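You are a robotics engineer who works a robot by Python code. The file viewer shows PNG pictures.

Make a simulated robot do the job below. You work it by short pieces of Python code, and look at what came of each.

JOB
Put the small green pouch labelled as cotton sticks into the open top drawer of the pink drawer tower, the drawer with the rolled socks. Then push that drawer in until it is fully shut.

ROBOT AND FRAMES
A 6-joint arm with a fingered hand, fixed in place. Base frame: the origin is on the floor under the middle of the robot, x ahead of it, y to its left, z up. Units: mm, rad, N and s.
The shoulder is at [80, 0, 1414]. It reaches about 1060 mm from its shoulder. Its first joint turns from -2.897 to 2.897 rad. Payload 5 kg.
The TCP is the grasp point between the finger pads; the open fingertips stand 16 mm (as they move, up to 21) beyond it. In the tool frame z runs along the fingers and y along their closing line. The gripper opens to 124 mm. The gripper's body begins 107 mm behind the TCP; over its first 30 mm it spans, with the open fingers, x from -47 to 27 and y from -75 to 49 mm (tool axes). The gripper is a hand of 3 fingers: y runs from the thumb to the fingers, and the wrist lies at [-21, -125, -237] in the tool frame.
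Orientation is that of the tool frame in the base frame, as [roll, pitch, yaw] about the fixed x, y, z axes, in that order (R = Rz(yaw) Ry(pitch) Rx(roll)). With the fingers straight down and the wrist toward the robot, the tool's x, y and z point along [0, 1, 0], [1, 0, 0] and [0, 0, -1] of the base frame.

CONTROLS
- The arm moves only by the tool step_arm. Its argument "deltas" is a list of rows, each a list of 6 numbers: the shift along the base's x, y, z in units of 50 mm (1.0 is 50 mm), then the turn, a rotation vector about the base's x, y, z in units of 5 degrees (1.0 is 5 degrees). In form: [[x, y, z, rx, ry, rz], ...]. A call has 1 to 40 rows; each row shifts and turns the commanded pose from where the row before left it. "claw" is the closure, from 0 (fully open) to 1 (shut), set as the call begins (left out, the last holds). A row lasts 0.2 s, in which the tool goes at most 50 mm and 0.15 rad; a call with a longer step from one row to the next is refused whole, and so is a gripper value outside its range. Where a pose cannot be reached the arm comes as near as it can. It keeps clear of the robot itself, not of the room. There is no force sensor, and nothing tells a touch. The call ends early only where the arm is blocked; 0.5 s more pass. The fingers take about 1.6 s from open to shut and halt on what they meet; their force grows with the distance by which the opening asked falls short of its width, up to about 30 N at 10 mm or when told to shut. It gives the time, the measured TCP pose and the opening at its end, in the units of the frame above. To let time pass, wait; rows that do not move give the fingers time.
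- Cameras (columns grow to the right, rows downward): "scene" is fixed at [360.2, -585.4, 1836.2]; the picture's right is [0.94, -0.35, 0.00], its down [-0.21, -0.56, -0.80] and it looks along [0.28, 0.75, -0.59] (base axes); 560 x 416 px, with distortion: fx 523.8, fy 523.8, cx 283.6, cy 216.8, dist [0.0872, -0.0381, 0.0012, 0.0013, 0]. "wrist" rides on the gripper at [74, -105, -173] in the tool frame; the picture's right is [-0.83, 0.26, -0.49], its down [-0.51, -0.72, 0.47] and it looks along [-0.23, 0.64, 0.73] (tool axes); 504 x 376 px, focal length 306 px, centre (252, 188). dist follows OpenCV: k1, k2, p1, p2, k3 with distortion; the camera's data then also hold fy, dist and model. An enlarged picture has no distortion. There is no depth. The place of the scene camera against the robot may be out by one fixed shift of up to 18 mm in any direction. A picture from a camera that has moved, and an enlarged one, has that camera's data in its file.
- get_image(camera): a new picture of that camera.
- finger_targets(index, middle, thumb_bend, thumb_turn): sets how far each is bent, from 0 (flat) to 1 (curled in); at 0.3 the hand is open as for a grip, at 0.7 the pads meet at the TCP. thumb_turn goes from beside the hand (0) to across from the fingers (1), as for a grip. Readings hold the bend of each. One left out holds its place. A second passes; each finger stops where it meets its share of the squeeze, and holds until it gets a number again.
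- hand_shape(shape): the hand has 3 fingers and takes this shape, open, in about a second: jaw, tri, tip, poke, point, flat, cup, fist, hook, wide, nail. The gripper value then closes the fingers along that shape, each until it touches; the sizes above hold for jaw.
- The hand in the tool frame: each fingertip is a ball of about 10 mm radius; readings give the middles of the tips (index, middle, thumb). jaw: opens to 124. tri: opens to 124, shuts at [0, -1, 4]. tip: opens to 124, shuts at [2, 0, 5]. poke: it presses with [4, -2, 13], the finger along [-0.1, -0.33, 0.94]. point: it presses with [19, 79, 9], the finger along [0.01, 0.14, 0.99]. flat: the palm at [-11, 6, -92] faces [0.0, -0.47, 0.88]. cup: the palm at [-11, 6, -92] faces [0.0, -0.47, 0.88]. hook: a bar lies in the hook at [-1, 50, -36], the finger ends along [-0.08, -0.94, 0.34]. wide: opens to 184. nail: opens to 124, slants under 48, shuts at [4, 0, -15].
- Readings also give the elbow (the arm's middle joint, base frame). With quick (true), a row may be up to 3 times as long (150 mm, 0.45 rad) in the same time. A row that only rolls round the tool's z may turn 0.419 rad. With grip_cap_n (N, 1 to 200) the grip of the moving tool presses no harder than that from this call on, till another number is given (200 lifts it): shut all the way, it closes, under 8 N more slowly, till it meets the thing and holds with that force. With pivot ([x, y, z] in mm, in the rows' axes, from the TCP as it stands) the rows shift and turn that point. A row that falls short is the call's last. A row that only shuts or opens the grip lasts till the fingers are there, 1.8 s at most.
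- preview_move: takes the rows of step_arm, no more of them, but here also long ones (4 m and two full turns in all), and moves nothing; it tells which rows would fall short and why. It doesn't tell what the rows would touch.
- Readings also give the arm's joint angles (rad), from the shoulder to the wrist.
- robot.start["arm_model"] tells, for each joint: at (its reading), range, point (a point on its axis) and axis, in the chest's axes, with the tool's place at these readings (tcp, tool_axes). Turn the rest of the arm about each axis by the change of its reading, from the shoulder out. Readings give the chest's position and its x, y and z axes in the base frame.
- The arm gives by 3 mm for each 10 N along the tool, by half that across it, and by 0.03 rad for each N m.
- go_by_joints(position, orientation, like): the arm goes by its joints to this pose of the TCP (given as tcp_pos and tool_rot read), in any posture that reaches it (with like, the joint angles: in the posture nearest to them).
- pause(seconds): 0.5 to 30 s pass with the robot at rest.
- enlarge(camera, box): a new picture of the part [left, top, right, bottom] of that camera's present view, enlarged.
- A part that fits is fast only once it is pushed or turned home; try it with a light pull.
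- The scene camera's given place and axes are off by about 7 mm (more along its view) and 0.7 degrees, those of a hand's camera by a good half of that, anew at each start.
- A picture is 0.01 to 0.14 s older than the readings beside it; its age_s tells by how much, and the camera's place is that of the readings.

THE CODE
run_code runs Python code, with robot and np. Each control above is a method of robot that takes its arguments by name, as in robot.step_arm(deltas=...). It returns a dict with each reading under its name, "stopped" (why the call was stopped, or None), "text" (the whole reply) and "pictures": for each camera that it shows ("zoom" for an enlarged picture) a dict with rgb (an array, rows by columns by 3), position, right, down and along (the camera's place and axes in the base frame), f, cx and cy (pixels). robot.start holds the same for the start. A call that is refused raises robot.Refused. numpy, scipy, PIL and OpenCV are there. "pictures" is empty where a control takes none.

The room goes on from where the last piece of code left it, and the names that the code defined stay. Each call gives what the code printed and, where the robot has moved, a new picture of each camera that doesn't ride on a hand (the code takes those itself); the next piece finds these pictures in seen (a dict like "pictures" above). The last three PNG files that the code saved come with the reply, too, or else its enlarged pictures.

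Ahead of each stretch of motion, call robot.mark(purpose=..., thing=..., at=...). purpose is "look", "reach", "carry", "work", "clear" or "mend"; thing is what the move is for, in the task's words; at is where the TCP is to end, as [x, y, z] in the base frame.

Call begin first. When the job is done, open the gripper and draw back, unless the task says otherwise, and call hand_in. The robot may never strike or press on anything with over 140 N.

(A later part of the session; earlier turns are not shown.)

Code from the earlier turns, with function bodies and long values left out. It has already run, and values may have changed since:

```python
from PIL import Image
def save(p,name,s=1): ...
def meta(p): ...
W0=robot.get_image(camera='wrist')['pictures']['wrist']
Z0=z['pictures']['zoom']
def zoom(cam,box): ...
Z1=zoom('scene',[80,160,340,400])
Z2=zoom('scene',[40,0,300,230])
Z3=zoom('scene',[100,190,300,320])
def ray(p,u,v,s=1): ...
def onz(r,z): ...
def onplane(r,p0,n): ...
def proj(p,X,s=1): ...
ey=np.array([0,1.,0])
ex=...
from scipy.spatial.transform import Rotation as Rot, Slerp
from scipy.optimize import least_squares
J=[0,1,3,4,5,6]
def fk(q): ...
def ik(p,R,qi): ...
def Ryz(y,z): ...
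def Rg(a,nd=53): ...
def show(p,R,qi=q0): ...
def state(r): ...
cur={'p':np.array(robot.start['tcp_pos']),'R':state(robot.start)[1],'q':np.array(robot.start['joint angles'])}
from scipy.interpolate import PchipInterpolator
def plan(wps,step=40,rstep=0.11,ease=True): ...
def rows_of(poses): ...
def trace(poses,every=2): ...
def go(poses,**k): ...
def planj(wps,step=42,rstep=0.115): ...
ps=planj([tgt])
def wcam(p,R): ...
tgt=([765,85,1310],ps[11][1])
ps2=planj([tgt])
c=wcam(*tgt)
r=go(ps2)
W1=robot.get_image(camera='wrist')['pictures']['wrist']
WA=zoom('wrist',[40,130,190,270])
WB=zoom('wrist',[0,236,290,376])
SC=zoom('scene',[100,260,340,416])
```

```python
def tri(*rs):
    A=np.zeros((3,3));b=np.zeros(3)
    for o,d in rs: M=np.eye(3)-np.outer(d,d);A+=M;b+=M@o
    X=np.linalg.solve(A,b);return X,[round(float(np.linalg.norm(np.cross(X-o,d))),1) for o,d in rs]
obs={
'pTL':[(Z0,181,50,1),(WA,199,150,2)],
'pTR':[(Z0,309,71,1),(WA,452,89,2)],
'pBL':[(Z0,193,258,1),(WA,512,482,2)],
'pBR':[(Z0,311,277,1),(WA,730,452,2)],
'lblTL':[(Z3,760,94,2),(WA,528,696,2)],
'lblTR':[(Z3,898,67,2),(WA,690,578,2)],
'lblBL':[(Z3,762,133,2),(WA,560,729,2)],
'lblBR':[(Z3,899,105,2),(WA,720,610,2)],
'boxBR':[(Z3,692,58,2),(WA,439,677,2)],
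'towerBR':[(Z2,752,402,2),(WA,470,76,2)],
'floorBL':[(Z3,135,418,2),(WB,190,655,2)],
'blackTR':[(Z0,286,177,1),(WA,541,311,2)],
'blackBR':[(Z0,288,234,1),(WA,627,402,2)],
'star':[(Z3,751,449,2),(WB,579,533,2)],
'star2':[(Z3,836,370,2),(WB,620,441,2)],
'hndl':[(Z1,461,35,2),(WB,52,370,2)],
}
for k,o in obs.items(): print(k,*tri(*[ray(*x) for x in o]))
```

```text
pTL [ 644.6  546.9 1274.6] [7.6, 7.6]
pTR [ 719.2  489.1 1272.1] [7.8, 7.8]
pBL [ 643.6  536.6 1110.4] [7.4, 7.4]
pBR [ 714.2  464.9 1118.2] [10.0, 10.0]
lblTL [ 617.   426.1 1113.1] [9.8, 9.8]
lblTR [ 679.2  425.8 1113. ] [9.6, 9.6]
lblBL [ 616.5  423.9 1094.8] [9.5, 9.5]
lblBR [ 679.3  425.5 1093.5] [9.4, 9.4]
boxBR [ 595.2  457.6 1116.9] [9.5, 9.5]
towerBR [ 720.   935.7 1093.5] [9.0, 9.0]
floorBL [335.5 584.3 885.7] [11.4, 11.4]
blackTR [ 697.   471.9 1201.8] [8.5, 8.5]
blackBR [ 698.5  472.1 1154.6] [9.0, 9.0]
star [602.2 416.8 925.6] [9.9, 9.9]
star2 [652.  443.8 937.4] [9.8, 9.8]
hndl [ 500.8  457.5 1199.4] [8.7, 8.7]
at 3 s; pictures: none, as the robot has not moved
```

```python
p1,R1,q1=state(r)
SH=zoom('scene',[320,115,450,235]);WT=zoom('wrist',[240,150,330,217])
from PIL import ImageDraw
def mark(p,pts,name,s=2,rad=None):
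    im=Image.fromarray(p['rgb']).resize((p['rgb'].shape[1]*s,p['rgb'].shape[0]*s),Image.LANCZOS);d=ImageDraw.Draw(im)
    for X in pts:
        u,v=proj(p,X,s);rr=4 if rad is None else rad*p['f']*s/((np.array(X)-p['position'])@p['along'])
        d.ellipse([u-rr,v-rr,u+rr,v+rr],outline=(255,255,0));print(name,np.array(X),round(u,1),round(v,1))
    im.save(name)
tips=[p1+R1@np.array(t) for t in r['fingertips']]
mark(SH,tips+[W1['position']],'z1.png',rad=10);mark(WT,tips[:2],'z2.png',rad=10)
_,_,pts,ax=fk(q1)
mark(SC,[pts[3]+ax[3]*k for k in (0,40,50,60)],'z3.png')
```

```text
z1.png [ 814.8  135.9 1312.2] 511.9 425.6
z1.png [ 825.5  124.5 1292.8] 559.5 499.7
z1.png [ 707.1   42.4 1306.8] 303.1 717.3
z1.png [ 731.   -42.5 1479.1] 658.8 240.7
z2.png [ 814.8  135.9 1312.2] 320.8 301.3
z2.png [ 825.5  124.5 1292.8] 581.6 460.6
z3.png [ 464.4  -78.7 1272.2] 596.4 344.0
z3.png [ 456.3 -117.9 1272.2] 605.9 446.9
z3.png [ 454.3 -127.7 1272.2] 608.4 474.1
z3.png [ 452.3 -137.5 1272.2] 611.0 501.9
at 3 s; pictures: z1.png, z2.png, z3.png
```

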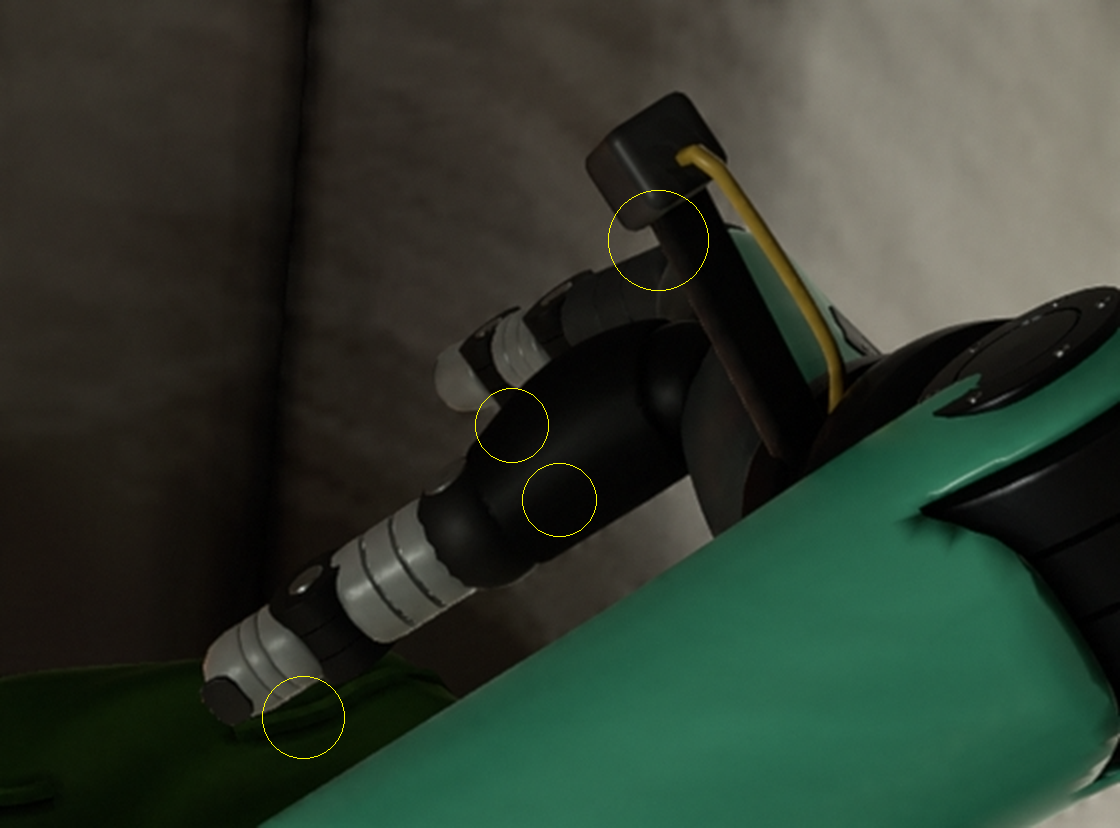

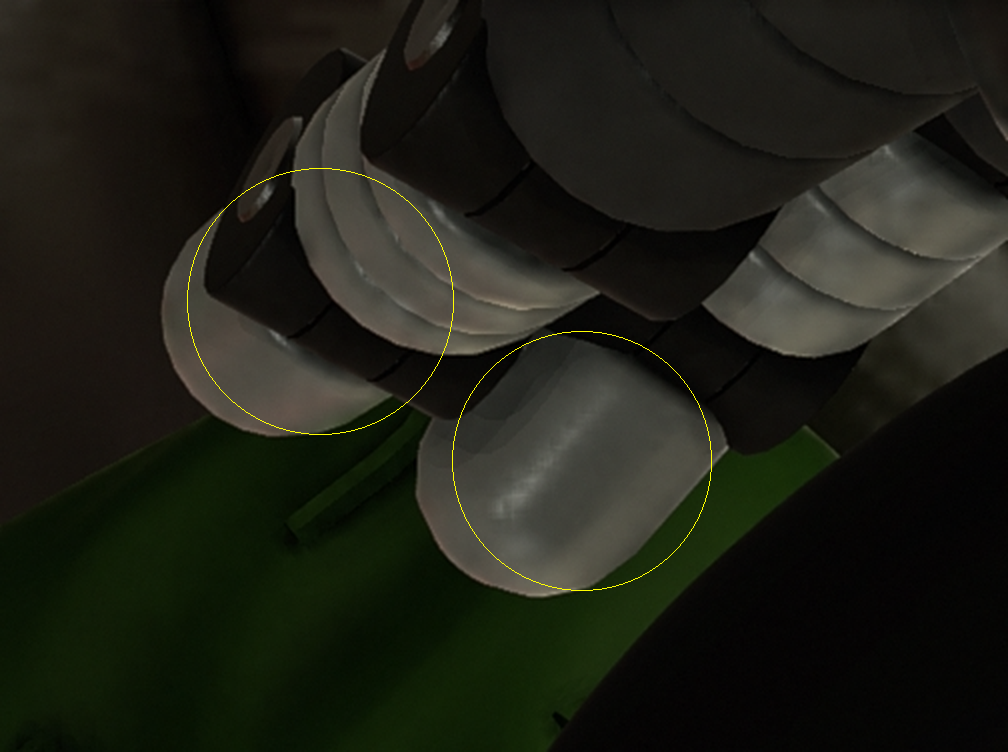

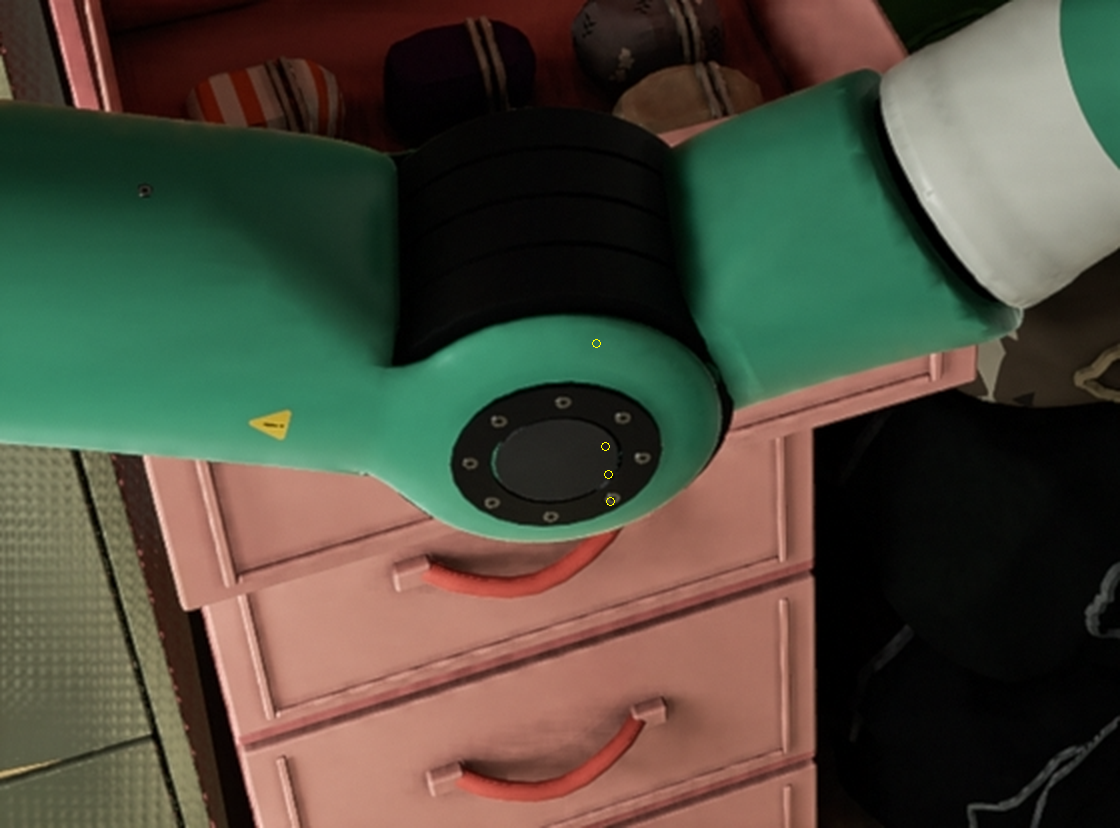

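```python
Rw0=state(robot.start)[1]
def isscene(p): return abs(p['position'][2]-1836.2)<0.1
def corr(p,x):
    p=dict(p)
    if isscene(p):
        M=Rot.from_rotvec(x[3:6]).as_matrix();p['position']=p['position']+x[:3]
    else:
        C=np.c_[p['right'],p['down'],p['along']]
        M=Rot.from_rotvec(C@x[9:12]).as_matrix();p['position']=p['position']+C@x[6:9]
    for k in ('right','down','along'): p[k]=M@p[k]
    return p
known=[(SH,470,376,tips[0],2.5),(SH,247,672,tips[2],3.5),(SH,640,160,W1['position'],6),(SC,556,459,pts[3]+ax[3]*58,4),
       (WT,290,308,tips[0],1.5),(WT,545,468,tips[1],1.5)]
sig={'pTL':2,'pTR':3,'pBL':4,'pBR':3,'towerBR':5,'floorBL':3,'hndl':3}
obs['FL']=[(Z3,25,235,2)];obs['FR']=[(Z3,974,40,2),(WA,770,503,2)];sig['FR']=3
obs['boxBL']=[(Z2,382,765,2)]
def ba(extra=None):
    names=[k for k in obs if len(obs[k])>1]
    X0=np.array([tri(*[ray(*x) for x in obs[k]])[0] for k in names])
    def f(v):
        x=v[:12];X=dict(zip(names,v[12:].reshape(-1,3)));res=[x[:3]/12,x[3:6]/0.008,x[6:9]/3,x[9:12]/0.005]
        for k in names:
            for p,u,w,s in obs[k]:
                o,d=ray(corr(p,x),u,w,s);res.append(np.cross(X[k]-o,d)/sig.get(k,1.0))
        for p,u,w,P,sg in known:
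            o,d=ray(corr(p,x),u,w,2);res.append(np.cross(P-o,d)/sg)
        res.append([(X['towerBR'][2]-X['boxBR'][2])/5,(X['lblTL'][2]-X['lblTR'][2])/1,(X['pBR'][2]-X['boxBR'][2])/4])
        if extra: res.append(extra(x,X))
        return np.concatenate(res)
    s=least_squares(f,np.r_[np.zeros(12),X0.ravel()],x_scale='jac')
    x=s.x[:12];X=dict(zip(names,s.x[12:].reshape(-1,3)))
    cov=np.linalg.inv(s.jac.T@s.jac);sd=np.sqrt(np.diag(cov))[12:].reshape(-1,3)
    print('cost',s.cost,'scene',x[:3],np.degrees(x[3:6]).round(2).tolist(),'wrist',x[6:9],np.degrees(x[9:12]).round(2).tolist())
    for k,e in zip(names,sd): print(k,X[k],e,tri(*[ray(corr(p,x),u,w,s_) for p,u,w,s_ in obs[k]])[1])
    return x,X
xc,X=ba()
def cr(p,u,v,s=2): return ray(corr(p,xc),u,v,s)
H=X['boxBR'][2];FR=X['FR']
print('FL',onz(cr(Z3,25,235),FR[2]))
post=onplane(cr(Z1,780,630),FR,ey);print('post',post)
a=onplane(cr(Z1,912,355),post,ex);b=onplane(cr(Z1,902,590),a,ey);c=onplane(cr(Z1,256,520),a,ey);print('front',a,b,c)
zf=X['floorBL'][2]
for uv in [(315,520),(552,465),(780,405),(340,630),(590,580),(825,515)]: print('  sock',onz(cr(Z3,*uv),zf+25))
print('beige',tri(cr(Z3,825,520),cr(WB,648,585)))
print('organizer',onplane(cr(Z2,796,210),FR+[0,15,0],ey))
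```

```text
cost 3.452647055224995 scene [  9.4  -1.3 -12.6] [-0.35, -0.17, -0.08] wrist [ 2.  -0.4 -0.6] [0.06, 0.04, 0.04]
pTL [ 650.   508.2 1280.7] [ 2.6 11.   5.2] [0.1, 0.1]
pTR [ 720.5  447.4 1281.1] [ 3.4 14.3  7.1] [0.5, 0.5]
pBL [ 649.5  508.6 1117.1] [ 3.7 17.  11.4] [1.9, 1.9]
pBR [ 718.8  445.  1120.6] [ 3.1 10.2  7.1] [0.6, 0.6]
lblTL [ 623.8  407.6 1115.4] [2.2 7.6 6. ] [0.3, 0.3]
lblTR [ 684.6  407.2 1115.4] [2.1 7.7 6.1] [0.1, 0.1]
lblBL [ 623.3  406.6 1096.6] [2.2 7.7 6.4] [0.1, 0.1]
lblBR [ 684.9  408.4 1095.1] [2.1 8.2 6.8] [0.1, 0.1]
boxBR [ 602.5  437.  1120.1] [2.4 8.2 6.2] [0.1, 0.1]
towerBR [ 719.4  854.1 1118.8] [ 5.1 19.3  7.9] [0.3, 0.3]
floorBL [347.3 566.2 888.4] [ 6.2 13.2 12.1] [0.7, 0.7]
blackTR [ 700.5  439.8 1209.5] [2.1 8.9 5.4] [0.1, 0.1]
blackBR [ 702.5  444.7 1161.1] [2.2 9.1 6.2] [0.1, 0.1]
star [609.3 407.2 922.1] [2.6 8.3 9.1] [0.1, 0.1]
star2 [658.8 434.1 933.7] [2.5 9.1 9.4] [0.2, 0.2]
hndl [ 510.8  434.9 1201.9] [ 3.7 10.3  6.6] [0.2, 0.2]
FR [ 719.3  408.  1120.6] [ 3.4 13.5 10.4] [0.3, 0.3]
FL [ 325.9  406.1 1120.6]
post [716.  408.  563.7]
front [ 716.   162.  1091.1] [717.3 162.  880.2] [ 329.9  162.  1089.9]
  sock [414.9 437.8 913.4]
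  sock [523.  437.4 913.4]
  sock [633.1 441.8 913.4]
  sock [413.4 364.9 913.4]
  sock [521.4 357.9 913.4]
  sock [630.5 362.3 913.4]
beige (array([628.1, 348.8, 920.8]), [2.2, 2.2])
organizer [ 645.8  423.  1441.2]
at 3 s; pictures: none, as the robot has not moved
```

```python
def boxes(dy=0,G=None):
    return {'front':([330,160+dy,878],[717,178+dy,1091]),'handle':([435,118+dy,975],[612,162+dy,1012]),
     'left':([336,170+dy,880],[348,570+dy,1080]),'right':([694,170+dy,880],[708,570+dy,1080]),
     'floor':([336,170+dy,870],[708,570+dy,888]),'socks':([370,325+dy,888],[678,470+dy,948]),
     'tower':([325,408,0],[720,855,1120]),'box':([358,435,1120],[603,780,1442]),'org':([335,420,1440],[648,760,1750]),
     'cab':([-300,150,0],[290,900,2000])}
def seg(a,b,r,n=4): return [(np.array(a,float)+(np.array(b,float)-np.array(a,float))*t,r) for t in np.linspace(0,1,n)]
def hand(w):
    h=w/2+10;S=[]
    for x in (9,-16):
        m=(x,40+h*0.5,-32);S+=seg((x,h,4),m,11,3)+seg(m,(x,40,-80),14,3)
    m=(0,-35-h*0.5,-45);S+=seg((0,-h,2),m,12,3)+seg(m,(0,-50,-105),19,3)
    S+=seg((-10,15,-105),(-10,-42,-125),33,3)+seg((-15,-55,-150),(-21,-125,-237),44,4)+[(np.array([74.,-105,-173]),22),(np.array([45.,-95,-172]),12)]
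    return np.array([s[0] for s in S]),np.array([s[1] for s in S])
def dbox(P,b):
    lo,hi=np.array(b[0],float),np.array(b[1],float);d=np.maximum(lo-P,P-hi)
    return np.linalg.norm(np.maximum(d,0),axis=1)+np.minimum(d.max(1),0)
def clear(p,R,q,w,B):
    Ph,rh=hand(w);Ph=p+Ph@R.T;_,_,pts,_=fk(q)
    A=seg(pts[1],pts[3],62,9)+seg(pts[3],pts[5],52,10)+[(pts[3],70),(pts[5],62)]
    Pa=np.array([s[0] for s in A]);ra=np.array([s[1] for s in A])
    h=min(((dbox(Ph,b)-rh).min(),k) for k,b in B.items());a=min(((dbox(Pa,b)-ra).min(),k) for k,b in B.items())
    return (round(h[0]),h[1]),(round(a[0]),a[1])
def pouch_pts(c,nd,z0=1120,Wd=94,Ht=161,T=40):
    n=np.array([np.cos(np.radians(nd)),np.sin(np.radians(nd)),0]);w=np.array([n[1],-n[0],0]);P=[]
    for u in np.linspace(-1,1,5):
        for v in np.linspace(-1,1,7):
            t=T/2*(1-0.7*u**4)*(1-0.7*v**4)
            for s in (-1,1): P.append(np.array([c[0],c[1],z0+Ht/2])+w*u*Wd/2+np.array([0,0,v*Ht/2])+n*s*t)
    return np.array(P)
PP=pouch_pts([685,477],49);B=boxes()
for a in (15,25,35,45):
    Rgr=Rg(a,49);pg=np.array([689,473,1212.]);qg=show(pg,Rgr,cur['q']);print(a,clear(pg,Rgr,qg,124,B))
    Pt=(PP-pg)@Rgr;out=[]
    for nd in (50,65,80,95):
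      for ty in (-10,0,10,20,30):
        for tx in (0,10,20,30):
          R=Rg(90+ty,nd)@Rot.from_rotvec([np.radians(tx),0,0]).as_matrix()
          Pw=Pt@R.T;z=890-Pw[:,2].min()
          for x,y in ((540,270),(580,270),(540,290),(580,290),(610,270)):
            p=np.array([x,y,z]);q,e=ik(p,R,[-.3,.35,0,1.9,.4,-1.7,-.5])
            if e>0.5 or q[5]<-1.97: continue
            h,ar=clear(p,R,q,80,B);pc=min(dbox(Pw+p,B[k]).min() for k in ('front','left','right','socks'))
            if h[0]>=15 and ar[0]>=25 and pc>=12: out.append((round((Pw+p)[:,2].mean()-888),nd,ty,tx,x,y,round(z),h,ar,round(pc),round(q[5],2)))
    for o in sorted(out)[:6]: print('   ',o)
```

```text
[ 689.  473. 1212.] err 0.0 q [-0.31, 1.0, 0.0, 0.76, 1.34, -1.5, 0.05] elbow [ 433.   112.6 1222. ] wrist [ 784.4  224.6 1252.8] cam [ 731.8  296.7 1328.3]
15 ((28, 'box'), (18, 'cab'))
[ 689.  473. 1212.] err 0.0 q [-0.32, 1.0, 0.0, 0.87, 1.2, -1.53, 0.06] elbow [ 431.7  117.  1222.1] wrist [ 776.4  231.6 1292.9] cam [ 714.8  311.4 1352.2]
25 ((28, 'box'), (15, 'cab'))
[ 689.  473. 1212.] err 0.0 q [-0.34, 1.0, 0.0, 0.97, 1.05, -1.56, 0.06] elbow [ 429.6  124.4 1223. ] wrist [ 763.2  243.  1330.7] cam [ 695.   328.6 1371.8]
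35 ((29, 'box'), (11, 'cab'))
[ 689.  473. 1212.] err 0.0 q [-0.37, 1.0, 0.0, 1.06, 0.9, -1.6, 0.05] elbow [ 426.3  134.6 1223.9] wrist [ 745.3  258.6 1364.8] cam [ 672.9  347.8 1386.7]
45 ((29, 'box'), (4, 'cab'))
at 3 s; pictures: none, as the robot has not moved
```

```python
SL=zoom('scene',[0,0,200,416]);SM=zoom('scene',[0,316,160,416])
def bright(p,g=0.55): 
    p=dict(p);p['rgb']=(255*(p['rgb']/255.)**g).astype(np.uint8);return p
save(bright(SL),'z1.png',2);save(bright(SM),'z2.png',2)
for nm,(p,u,v) in {'near1':(Z1,95,0),'near2':(Z1,275,685),'near3':(SC,200,828),'far1':(Z2,120,0),'far2':(Z2,270,620),'groove':(Z1,55,0)}.items():
    o,d=cr(p,u,v);print(nm,[ (o+d*(y-o[1])/d[1]).round(0).tolist() for y in (100,250,400,600,850)])
```

```text
near1 [[323.0, 100.0, 1452.0], [313.0, 250.0, 1370.0], [303.0, 400.0, 1289.0], [289.0, 600.0, 1181.0], [272.0, 850.0, 1045.0]]
near2 [[322.0, 100.0, 1028.0], [311.0, 250.0, 854.0], [301.0, 400.0, 680.0], [287.0, 600.0, 448.0], [269.0, 850.0, 158.0]]
near3 [[316.0, 100.0, 807.0], [304.0, 250.0, 585.0], [292.0, 400.0, 363.0], [277.0, 600.0, 67.0], [257.0, 850.0, -304.0]]
far1 [[339.0, 100.0, 1658.0], [333.0, 250.0, 1622.0], [326.0, 400.0, 1586.0], [317.0, 600.0, 1538.0], [306.0, 850.0, 1478.0]]
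far2 [[338.0, 100.0, 1428.0], [330.0, 250.0, 1341.0], [323.0, 400.0, 1255.0], [314.0, 600.0, 1139.0], [302.0, 850.0, 995.0]]
groove [[309.0, 100.0, 1454.0], [295.0, 250.0, 1374.0], [282.0, 400.0, 1293.0], [264.0, 600.0, 1186.0], [242.0, 850.0, 1051.0]]
at 3 s; pictures: z1.png, z2.png
```

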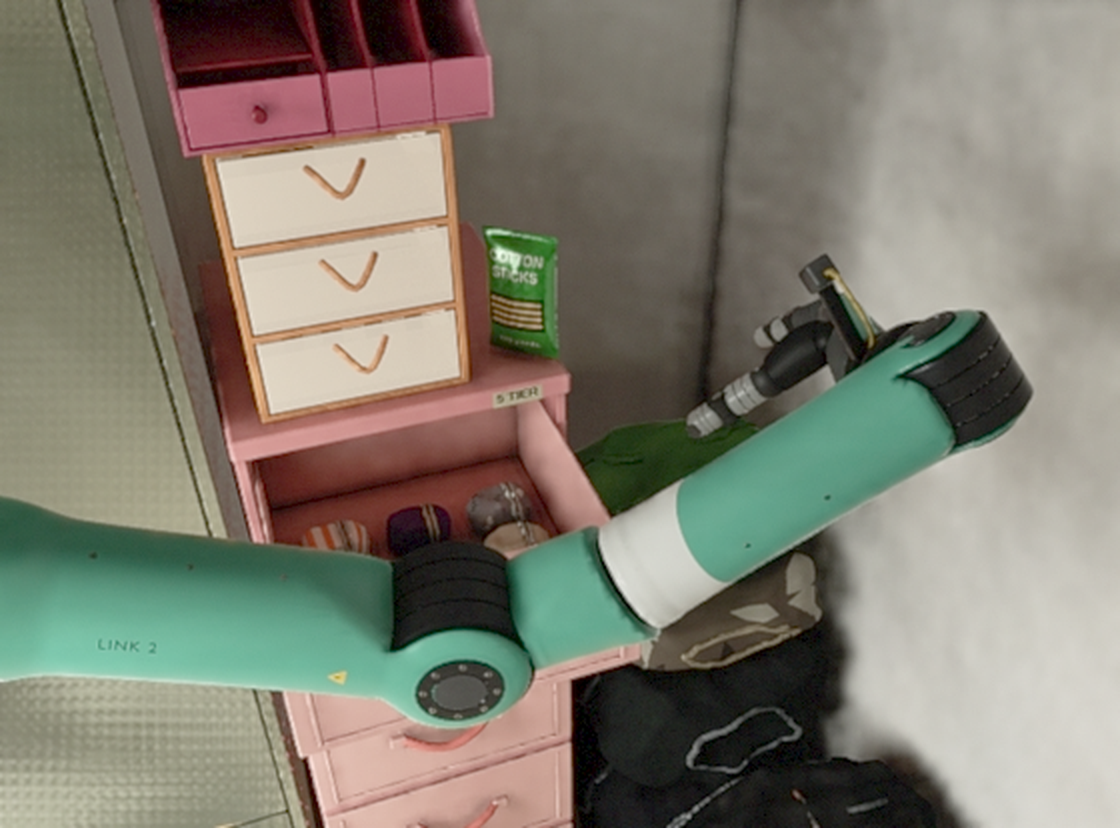

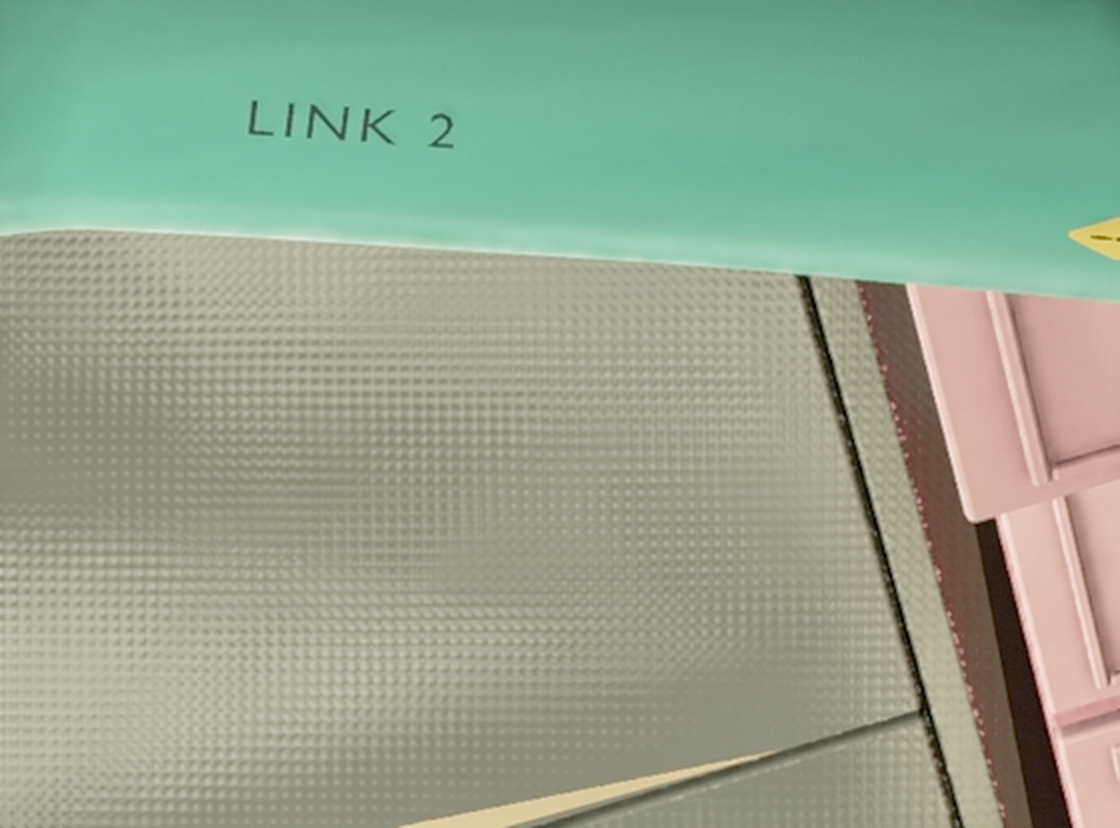

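```python
_b=boxes
def boxes(dy=0):
    B=_b(dy);B['cab']=([-300,300,0],[310,950,2000]);return B
B=boxes()
for a in (15,25,35,45):
    Rgr=Rg(a,49);pg=np.array([689,473,1212.]);qg=show(pg,Rgr,cur['q']);print(a,clear(pg,Rgr,qg,124,B))
    Pt=(PP-pg)@Rgr;out=[]
    for nd in (50,65,80,95):
      for ty in (-10,0,10,20,30):
        for tx in (0,10,20,30):
          R=Rg(90+ty,nd)@Rot.from_rotvec([np.radians(tx),0,0]).as_matrix()
          Pw=Pt@R.T;z=890-Pw[:,2].min()
          for x,y in ((540,250),(580,250),(540,270),(580,270),(540,290),(580,290),(610,270)):
            p=np.array([x,y,z]);q,e=ik(p,R,[-.3,.35,0,1.9,.4,-1.7,-.5])
            if e>0.5 or q[5]<-1.97: continue
            h,ar=clear(p,R,q,80,B);pc=min(dbox(Pw+p,B[k]).min() for k in ('front','left','right','socks'))
            if h[0]>=10 and ar[0]>=20 and pc>=10: out.append((round((Pw+p)[:,2].mean()-888),nd,ty,tx,x,y,round(z),h,ar,round(pc),round(float(q[5]),2)))
    for o in sorted(out)[:8]: print('   ',o)
```

```text
[ 689.  473. 1212.] err 0.0 q [-0.31, 1.0, 0.0, 0.76, 1.34, -1.5, 0.05] elbow [ 433.   112.6 1222. ] wrist [ 784.4  224.6 1252.8] cam [ 731.8  296.7 1328.3]
15 ((28, 'box'), (69, 'front'))
[ 689.  473. 1212.] err 0.0 q [-0.32, 1.0, 0.0, 0.87, 1.2, -1.53, 0.06] elbow [ 431.7  117.  1222.1] wrist [ 776.4  231.6 1292.9] cam [ 714.8  311.4 1352.2]
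25 ((28, 'box'), (68, 'front'))
[ 689.  473. 1212.] err 0.0 q [-0.34, 1.0, 0.0, 0.97, 1.05, -1.56, 0.06] elbow [ 429.6  124.4 1223. ] wrist [ 763.2  243.  1330.7] cam [ 695.   328.6 1371.8]
35 ((29, 'box'), (67, 'front'))
    (87, 80, 0, 0, 540, 270, 986, (13, 'front'), (21, 'front'), 35, -1.84)
    (87, 80, 0, 0, 580, 270, 986, (13, 'front'), (22, 'front'), 16, -1.82)
    (87, 95, 0, 0, 580, 270, 986, (13, 'front'), (22, 'front'), 15, -1.91)
    (92, 80, -10, 0, 540, 270, 992, (12, 'front'), (26, 'front'), 37, -1.92)
    (92, 80, -10, 0, 580, 270, 992, (12, 'front'), (29, 'front'), 21, -1.89)
[ 689.  473. 1212.] err 0.0 q [-0.37, 1.0, 0.0, 1.06, 0.9, -1.6, 0.05] elbow [ 426.3  134.6 1223.9] wrist [ 745.3  258.6 1364.8] cam [ 672.9  347.8 1386.7]
45 ((29, 'box'), (65, 'front'))
    (87, 95, 10, 0, 540, 270, 986, (13, 'front'), (21, 'front'), 33, -1.85)
    (87, 95, 10, 0, 580, 270, 986, (13, 'front'), (22, 'front'), 15, -1.82)
    (92, 65, 0, 0, 540, 270, 992, (19, 'front'), (20, 'front'), 34, -1.77)
    (92, 65, 0, 0, 580, 270, 992, (19, 'front'), (20, 'front'), 28, -1.74)
    (92, 80, 0, 0, 540, 270, 992, (14, 'front'), (22, 'front'), 37, -1.86)
    (92, 80, 0, 0, 580, 270, 992, (14, 'front'), (24, 'front'), 21, -1.83)
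    (92, 95, 0, 0, 540, 270, 992, (13, 'front'), (21, 'front'), 34, -1.95)
    (92, 95, 0, 0, 580, 270, 992, (13, 'front'), (24, 'front'), 20, -1.93)
at 3 s; pictures: none, as the robot has not moved
```

```python
from scipy.optimize import minimize
def clearf(p,R,q,w,B):
    Ph,rh=hand(w);Ph=p+Ph@R.T;_,_,pts,_=fk(q)
    A=seg(pts[1],pts[3],60,12)+seg(pts[3],pts[5],52,16)+[(pts[3],66),(pts[5],62)]
    Pa=np.array([s[0] for s in A]);ra=np.array([s[1] for s in A])
    return min((dbox(Ph,b)-rh).min() for b in B.values()),min((dbox(Pa,b)-ra).min() for b in B.values())
def evalp(v,Pt):
    nd,ty,tx,x,y=v
    R=Rg(90+ty,nd)@Rot.from_rotvec([np.radians(tx),0,0]).as_matrix();Pw=Pt@R.T;z=890-Pw[:,2].min();p=np.array([x,y,z])
    q,e=ik(p,R,[-.3,.35,0,1.9,.4,-1.7,-.5]);h,ar=clearf(p,R,q,75,B)
    pc=min(dbox(Pw+p,B[k]).min() for k in ('front','left','right','socks'))
    return (Pw+p)[:,2].mean()-888,h,ar,pc,q[5],e,z
def cost(v,Pt):
    c,h,ar,pc,j,e,z=evalp(v,Pt)
    return c+4*max(0,20-h)+4*max(0,30-ar)+4*max(0,12-pc)+500*max(0,-1.96-j)+e*5
n49=np.array([np.cos(np.radians(49)),np.sin(np.radians(49)),0]);w49=np.array([n49[1],-n49[0],0])
for a,off,zz in ((10,15,1205),(20,15,1210),(30,15,1220),(40,10,1230),(50,5,1240)):
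    Rgr=Rg(a,49);pg=np.array([685,477,zz])+w49*off;Pt=(PP-pg)@Rgr
    best=min((minimize(cost,v0,args=(Pt,),method='Nelder-Mead',options=dict(maxfev=260,initial_simplex=np.vstack([v0,v0+np.diag([15,10,10,30,15])]))) for v0 in (np.array([75.,0,5,570,275]),np.array([60.,0,10,620,270]))),key=lambda s:s.fun)
    print(a,off,zz,round(best.fun),best.x,np.round(evalp(best.x,Pt),2).tolist())
```

```text
10 15 1205 130 [ 84.8 -20.2   2.6 591.2 281.9] [83.15, 16.03, 22.15, 13.41, -1.96, 0.0, 986.36]
20 15 1210 108 [ 84.3 -21.1   1.7 593.4 284.4] [90.34, 20.0, 25.65, 12.0, -1.96, 0.0, 995.89]
30 15 1220 90 [ 80.3 -10.9  -1.6 585.9 277.5] [90.27, 20.01, 30.0, 12.49, -1.89, 0.0, 1002.37]
40 10 1230 89 [ 90.2   1.4  -6.  565.5 280.1] [88.66, 20.0, 30.0, 19.41, -1.85, 0.0, 1002.74]
50 5 1240 89 [ 79.9  10.   -7.7 561.8 279.1] [89.17, 20.0, 30.0, 13.47, -1.69, 0.0, 1006.09]
at 3 s; pictures: none, as the robot has not moved
```

```python
WC=zoom('wrist',[130,270,310,376])
mark(corr(bright(WC),xc),[[717,162,1091],[717,177,1091],[690,177,1091],[660,177,1091],[630,177,1091],[705,250,1080],[705,300,1080],[690,300,888],[650,300,888]],'z1.png')
Rgr=Rg(38,49);pg=np.array([685,477,1226.])+w49*10
pre=pg+Rgr@[0,-30,-88]
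ps=planj([(pre,Rgr)])
def check(ps,w,B,PPw=None,held=None):
    q=cur['q']
    for i,(p,R) in enumerate(ps):
        q,e=ik(p,R,q);s=''
        if PPw is not None:
            Ph,rh=hand(w);Ph=p+Ph@R.T;s='pouch %d'%(np.linalg.norm(Ph[:,None]-PPw[None],axis=2)-rh[:,None]).min()
        if held is not None:
            s='held %s'%str(min((round(dbox(p+held@R.T,b).min()),k) for k,b in B.items()))
        print(i,p,'e%.1f'%e,[round(float(v),2) for v in q[J]],clear(p,R,q,w,B),s)
check(ps,124,B,PP)
print(robot.preview_move(deltas=rows_of(ps))['text'])
c=wcam(pre,Rgr)
for k in ('pTL','pTR','pBL','pBR','lblTL','boxBR'): print(k,proj(c,X[k]))
```

```text
z1.png [ 717  162 1091] 633.4 523.3
z1.png [ 717  177 1091] 599.0 474.9
z1.png [ 690  177 1091] 508.4 556.3
z1.png [ 660  177 1091] 403.9 650.2
z1.png [ 630  177 1091] 295.1 748.0
z1.png [ 705  250 1080] 434.2 320.7
z1.png [ 705  300 1080] 354.6 203.3
z1.png [690 300 888] 547.3 496.2
z1.png [650 300 888] 458.4 575.6
0 [ 766.3   98.7 1308.9] e0.0 [0.18, 1.14, 1.03, 1.13, -1.92, 0.02] ((221, 'front'), (225, 'front')) pouch 301
1 [ 768.2  128.2 1306.5] e0.0 [0.14, 1.14, 1.02, 1.12, -1.9, 0.02] ((215, 'front'), (213, 'front')) pouch 272
2 [ 768.8  167.5 1303.1] e0.0 [0.09, 1.14, 1.01, 1.11, -1.87, 0.03] ((202, 'front'), (197, 'front')) pouch 234
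3 [ 767.1  206.9 1299.6] e0.0 [0.03, 1.14, 0.99, 1.1, -1.84, 0.03] ((195, 'front'), (181, 'front')) pouch 196
4 [ 763.3  246.  1296.1] e0.0 [-0.02, 1.13, 0.98, 1.09, -1.81, 0.04] ((193, 'front'), (167, 'front')) pouch 159
5 [ 757.3  284.9 1292.4] e0.0 [-0.08, 1.13, 0.97, 1.08, -1.78, 0.04] ((188, 'tower'), (154, 'front')) pouch 122
6 [ 749.1  323.3 1288.5] e0.0 [-0.13, 1.13, 0.95, 1.07, -1.75, 0.05] ((168, 'tower'), (142, 'front')) pouch 86
7 [ 738.8  361.3 1284.6] e0.0 [-0.18, 1.13, 0.94, 1.06, -1.72, 0.05] ((140, 'box'), (132, 'front')) pouch 54
8 [ 729.8  389.3 1281.6] e0.0 [-0.22, 1.13, 0.93, 1.05, -1.7, 0.06] ((114, 'box'), (125, 'front')) pouch 38
9 [ 725.2  402.3 1280.2] e0.0 [-0.24, 1.13, 0.93, 1.05, -1.69, 0.06] ((101, 'box'), (123, 'front')) pouch 35
every row is in reach
fingertips at the last pose, as now bent (base frame): [[764.0, 461.0, 1285.0], [775.0, 453.0, 1264.0], [675.0, 349.0, 1279.0]]
pTL [142.  216.8]
pTR [228.8 214. ]
pBL [216.  297.9]
pBR [285.  306.7]
lblTL [225.2 390.8]
boxBR [197.3 373.3]
at 3 s; pictures: scene, z1.png
```

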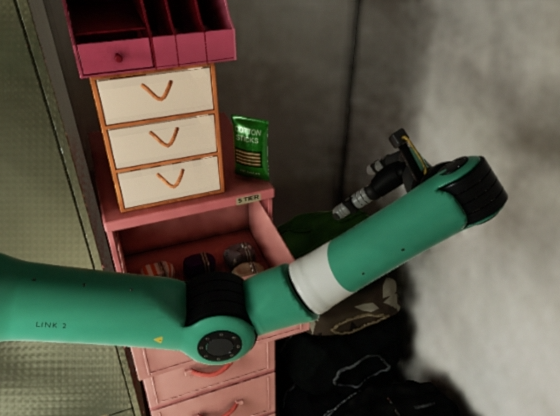

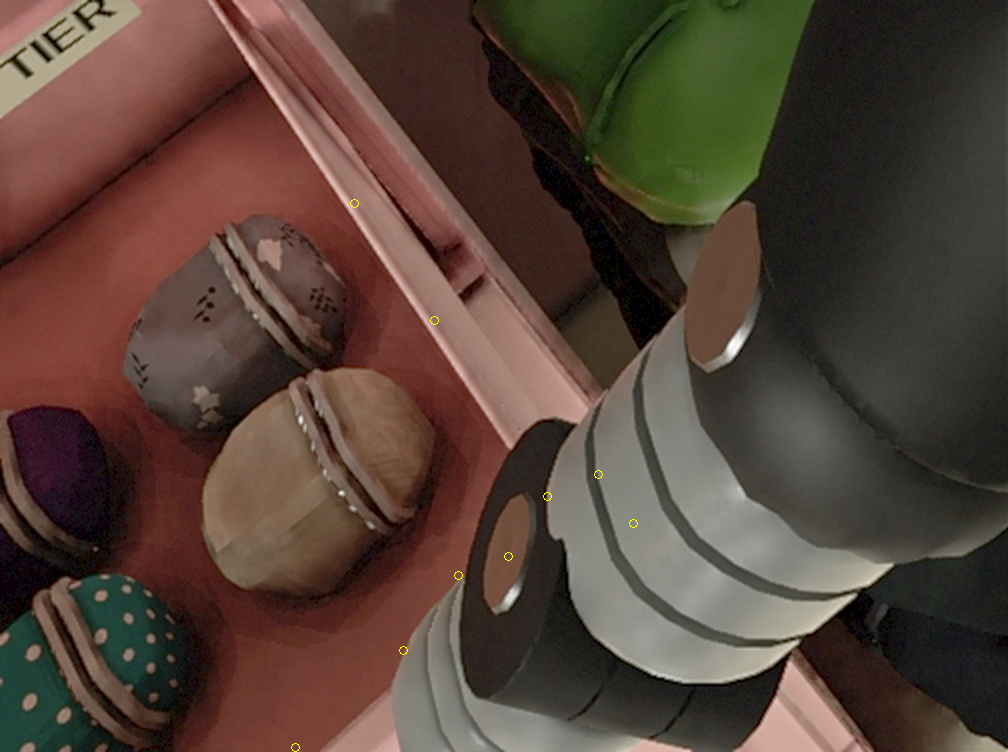

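```python
robot.mark(purpose='reach',thing='green pouch of cotton sticks',at=[float(v) for v in pg])
r=go(ps)
W2=robot.get_image(camera='wrist')['pictures']['wrist']
mark(corr(W2,xc),[X[k] for k in ('pTL','pTR','pBL','pBR','blackTR','blackBR','boxBR')],'w.png')
WD=zoom('wrist',[110,180,330,376]);save(WD,'z1.png',2)
```

```text
t: 5.6
tcp_pos: [722.6, 401.9, 1280.4]
tool_rot: [-3.135, -0.91, 2.418]
grip_width: 123.5
shape: jaw
bend: [0.3, 0.3, 0.3, 0.97]
fingertips: [[9.4, 71.0, 4.1], [-15.5, 72.5, 5.1], [-0.1, -71.3, 1.8]]
joint angles: [-0.243, 1.122, 0.0, 0.946, 1.049, -1.691, 0.068]
elbow: [458.6, 95.6, 1267.4]
joints allow a turn about the tool's z of: [1.047, -0.524]
chest position: [0.0, 0.1, 1412.8]
chest axes: [[1.0, 0.0, 0.0], [0.0, 1.0, 0.0], [0.0, 0.0, 1.0]]
pos err [-2.6 -0.4  0.2] rot err deg [-0.1  0.3 -0.2]
w.png [ 650.   508.2 1280.7] 280.0 438.8
w.png [ 720.5  447.4 1281.1] 453.3 432.7
w.png [ 649.5  508.6 1117.1] 430.5 599.7
w.png [ 718.8  445.  1120.6] 568.4 616.8
w.png [ 700.5  439.8 1209.5] 484.8 563.4
w.png [ 702.5  444.7 1161.1] 519.7 600.5
w.png [ 602.5  437.  1120.1] 393.4 751.5
at 6 s; pictures: scene, w.png, z1.png
```

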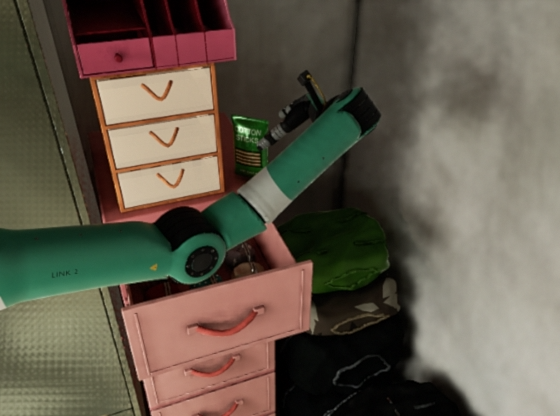

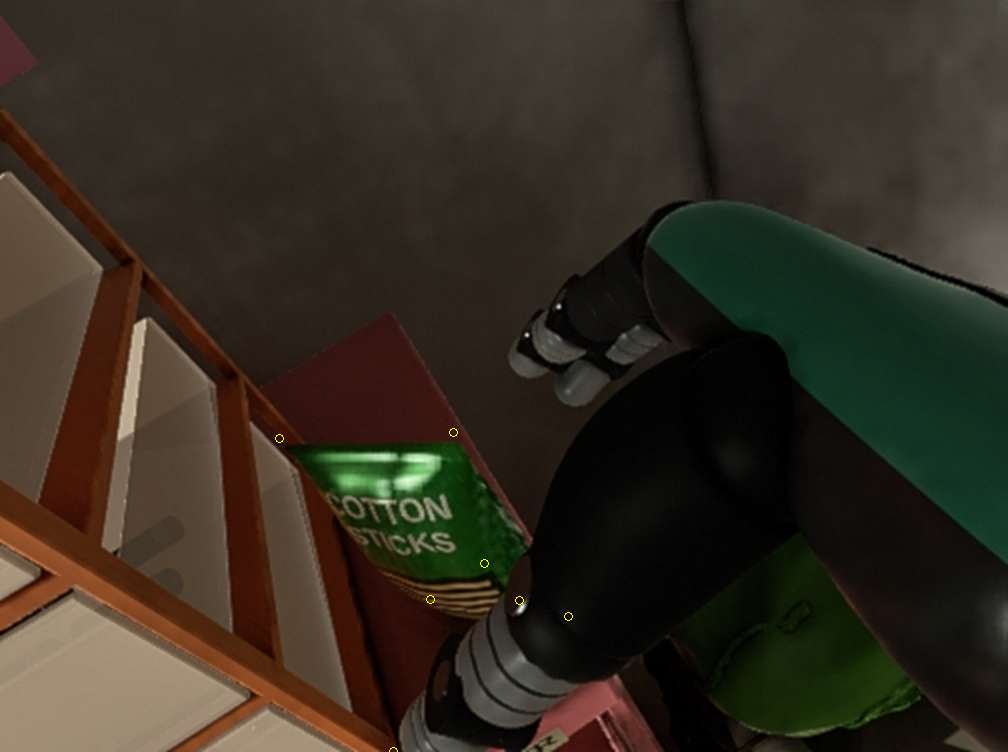

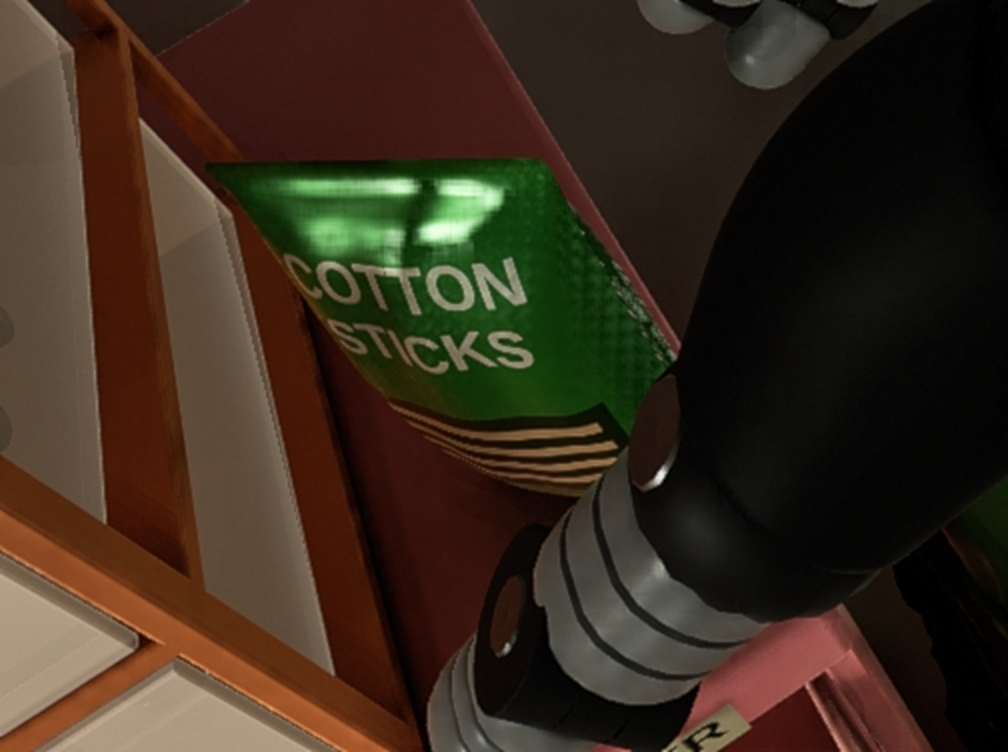

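```python
obs['pTL'].append((WD,205,164,2));obs['pTR'].append((WD,541,158,2));obs['blackTR'].append((WD,604,402,2))
obs['lblTR'].append((WD,729,703,2));obs['lblBR'].append((WD,752,727,2));obs['towerBR'].append((W2,391,313,2));obs['FR'].append((WD,840,604,2))
obs['boxmid']=[(WA,160,484,2),(WD,138,644,2),(Z2,724,543,2)];sig['boxmid']=2
obs['N']=[(Z0,282,103,1),(WA,443,175,2),(WD,513,257,2)];sig['N']=1.5
xc,X=ba()
d=X['pTR']-X['pTL'];print('centre',(X['pTR']+X['pTL'])/2,'nd',np.degrees(np.arctan2(d[0],-d[1])),np.linalg.norm(d))
FR=X['FR'];post=onplane(cr(Z1,780,630),FR,ey);print('post',post)
a=onplane(cr(Z1,912,355),post,ex);b=onplane(cr(Z1,902,590),a,ey);c=onplane(cr(Z1,256,520),a,ey);print('front',a,b,c)
for uv in [(330,748),(390,693)]:
    # inner top edge of the front panel: intersect wrist ray with the plane through the scene-seen edge
    r1=cr(Z1,290,502);r2=cr(Z1,858,357);print('inner edge',onplane(cr(WC,*uv),r1[0],np.cross(r1[1],r2[1])))
print('FL',onz(cr(Z3,25,235),FR[2]))
print('beige',tri(cr(Z3,825,520),cr(WB,648,585)))
```

```text
cost 6.246721098473106 scene [  9.6   6.1 -18.6] [-0.31, -0.25, -0.37] wrist [ 1.  -0.5 -0.2] [0.01, 0.24, 0.07]
pTL [ 652.5  498.3 1283.3] [1.7 5.5 3.8] [0.6, 0.2, 0.4]
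pTR [ 721.1  436.8 1284.7] [2.2 7.7 5.3] [0.7, 0.7, 0.5]
pBL [ 652.1  498.6 1122.7] [ 3.3 14.5 10.1] [1.8, 1.8]
pBR [ 720.   436.2 1125.9] [2.7 7.1 5.2] [0.5, 0.5]
lblTL [ 626.4  400.  1120.7] [1.5 3.3 3.4] [0.2, 0.2]
lblTR [ 686.2  399.4 1120.7] [1.4 2.7 3.3] [0.1, 0.1, 0.0]
lblBL [ 625.9  399.  1102. ] [1.6 4.2 4.1] [0.2, 0.2]
lblBR [ 686.5  399.  1101.8] [1.5 2.7 3.4] [0.3, 0.4, 0.3]
boxBR [ 605.6  428.9 1125.3] [1.5 4.2 4. ] [0.1, 0.1]
towerBR [ 722.1  836.6 1124.2] [ 3.4 12.3  6.1] [2.1, 1.0, 1.4]
floorBL [355.1 556.4 897.2] [4.2 9.  8.9] [1.0, 1.0]
blackTR [ 702.1  432.  1213. ] [1.3 3.2 3.2] [0.1, 0.4, 0.3]
blackBR [ 703.9  435.4 1166.2] [1.6 4.9 4.1] [0.1, 0.1]
star [612.3 399.3 930.4] [2.  4.7 5.7] [0.1, 0.1]
star2 [661.1 425.4 942.3] [1.9 5.1 5.8] [0.3, 0.3]
hndl [ 515.1  428.  1205.2] [2.8 8.  5.7] [0.2, 0.2]
FR [ 722.   402.9 1123.6] [2.2 5.1 5.5] [0.5, 1.8, 2.1]
boxmid [ 595.5  428.8 1235.4] [1.8 3.8 3.6] [0.2, 0.2, 0.2]
N [ 704.1  440.3 1262.7] [1.4 4.3 3.6] [1.2, 0.5, 0.8]
centre [ 686.8  467.5 1284. ] nd 48.11559829652223 92.09853855121746
post [719.1 402.9 573.4]
front [ 719.1  163.7 1090.4] [720.6 163.7 880.9] [ 335.3  163.7 1090.6]
inner edge [ 637.4  170.  1093.3]
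inner edge [ 653.8  170.  1093.3]
FL [ 332.6  402.2 1123.6]
beige (array([630.5, 342.1, 928.8]), [2.0, 2.0])
at 6 s; pictures: none, as the robot has not moved
```

```python
def boxes(dy=0):
    return {'front':([333,161+dy,878],[721,173+dy,1094]),'handle':([438,118+dy,978],[615,164+dy,1015]),
     'left':([340,170+dy,880],[355,565+dy,1082]),'right':([695,170+dy,880],[710,565+dy,1082]),
     'floor':([340,170+dy,870],[710,565+dy,896]),'socks':([375,312+dy,896],[682,462+dy,956]),
     'tower':([330,399,0],[722,840,1124]),'box':([362,428,1124],[606,780,1442]),'org':([338,412,1438],[650,760,1750]),
     'cab':([-300,300,0],[312,950,2000])}
B=boxes();PP=pouch_pts([687,467.5],48,1124,92,160,44)
Rgr=Rg(38,48);n48=Rgr[:,1];w48=np.array([n48[1],-n48[0],0]);pg=np.array([687,467.5,1227])+8*w48
ps=plan([(pg+Rgr@[0,-5,-45],Rgr),(pg,Rgr)],step=25)
check(ps,110,B,PP)
robot.mark(purpose='reach',thing='green pouch of cotton sticks',at=[float(v) for v in pg])
r=go(ps,claw=0.12)
W3=robot.get_image(camera='wrist')['pictures']['wrist'];save(W3,'w.png',2)
save(zoom('scene',[190,80,350,200]),'z1.png',2)
```

```text
0 [ 724.4  408.4 1275.8] e0.0 [-0.25, 1.12, 0.93, 1.04, -1.67, 0.06] ((88, 'box'), (117, 'front')) pouch 34
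1 [ 721.3  420.8 1266.4] e0.0 [-0.27, 1.11, 0.94, 1.03, -1.65, 0.06] ((78, 'box'), (109, 'front')) pouch 33
2 [ 715.5  435.7 1253.8] e0.0 [-0.29, 1.08, 0.96, 1.02, -1.63, 0.07] ((64, 'box'), (97, 'front')) pouch 32
3 [ 706.6  449.1 1241.1] e0.0 [-0.31, 1.05, 0.98, 1.01, -1.61, 0.08] ((50, 'box'), (84, 'front')) pouch 33
4 [ 697.6  458.2 1231.5] e0.0 [-0.33, 1.02, 1.02, 1.0, -1.6, 0.09] ((38, 'box'), (72, 'front')) pouch 25
5 [ 692.9  462.1 1227. ] e0.0 [-0.33, 1.01, 1.03, 1.0, -1.59, 0.09] ((32, 'box'), (67, 'front')) pouch 19
t: 7.3
tcp_pos: [692.0, 461.1, 1226.6]
tool_rot: [-3.135, -0.907, 2.404]
grip_width: 110.8
shape: jaw
bend: [0.35, 0.35, 0.34, 0.98]
fingertips: [[8.5, 64.4, 5.4], [-15.7, 64.5, 5.2], [0.8, -65.1, 4.3]]
joint angles: [-0.335, 1.004, 0.0, 1.04, 1.0, -1.599, 0.098]
elbow: [431.0, 121.3, 1225.4]
joints allow a turn about the tool's z of: [1.571, -0.698]
chest position: [0.1, 0.2, 1412.8]
chest axes: [[1.0, 0.0, -0.0001], [0.0, 1.0, 0.0], [0.0001, 0.0, 1.0]]
pos err [-0.9 -1.  -0.4] rot err deg [-0.2  0.1  0. ]
at 7 s; pictures: scene, w.png, z1.png
```

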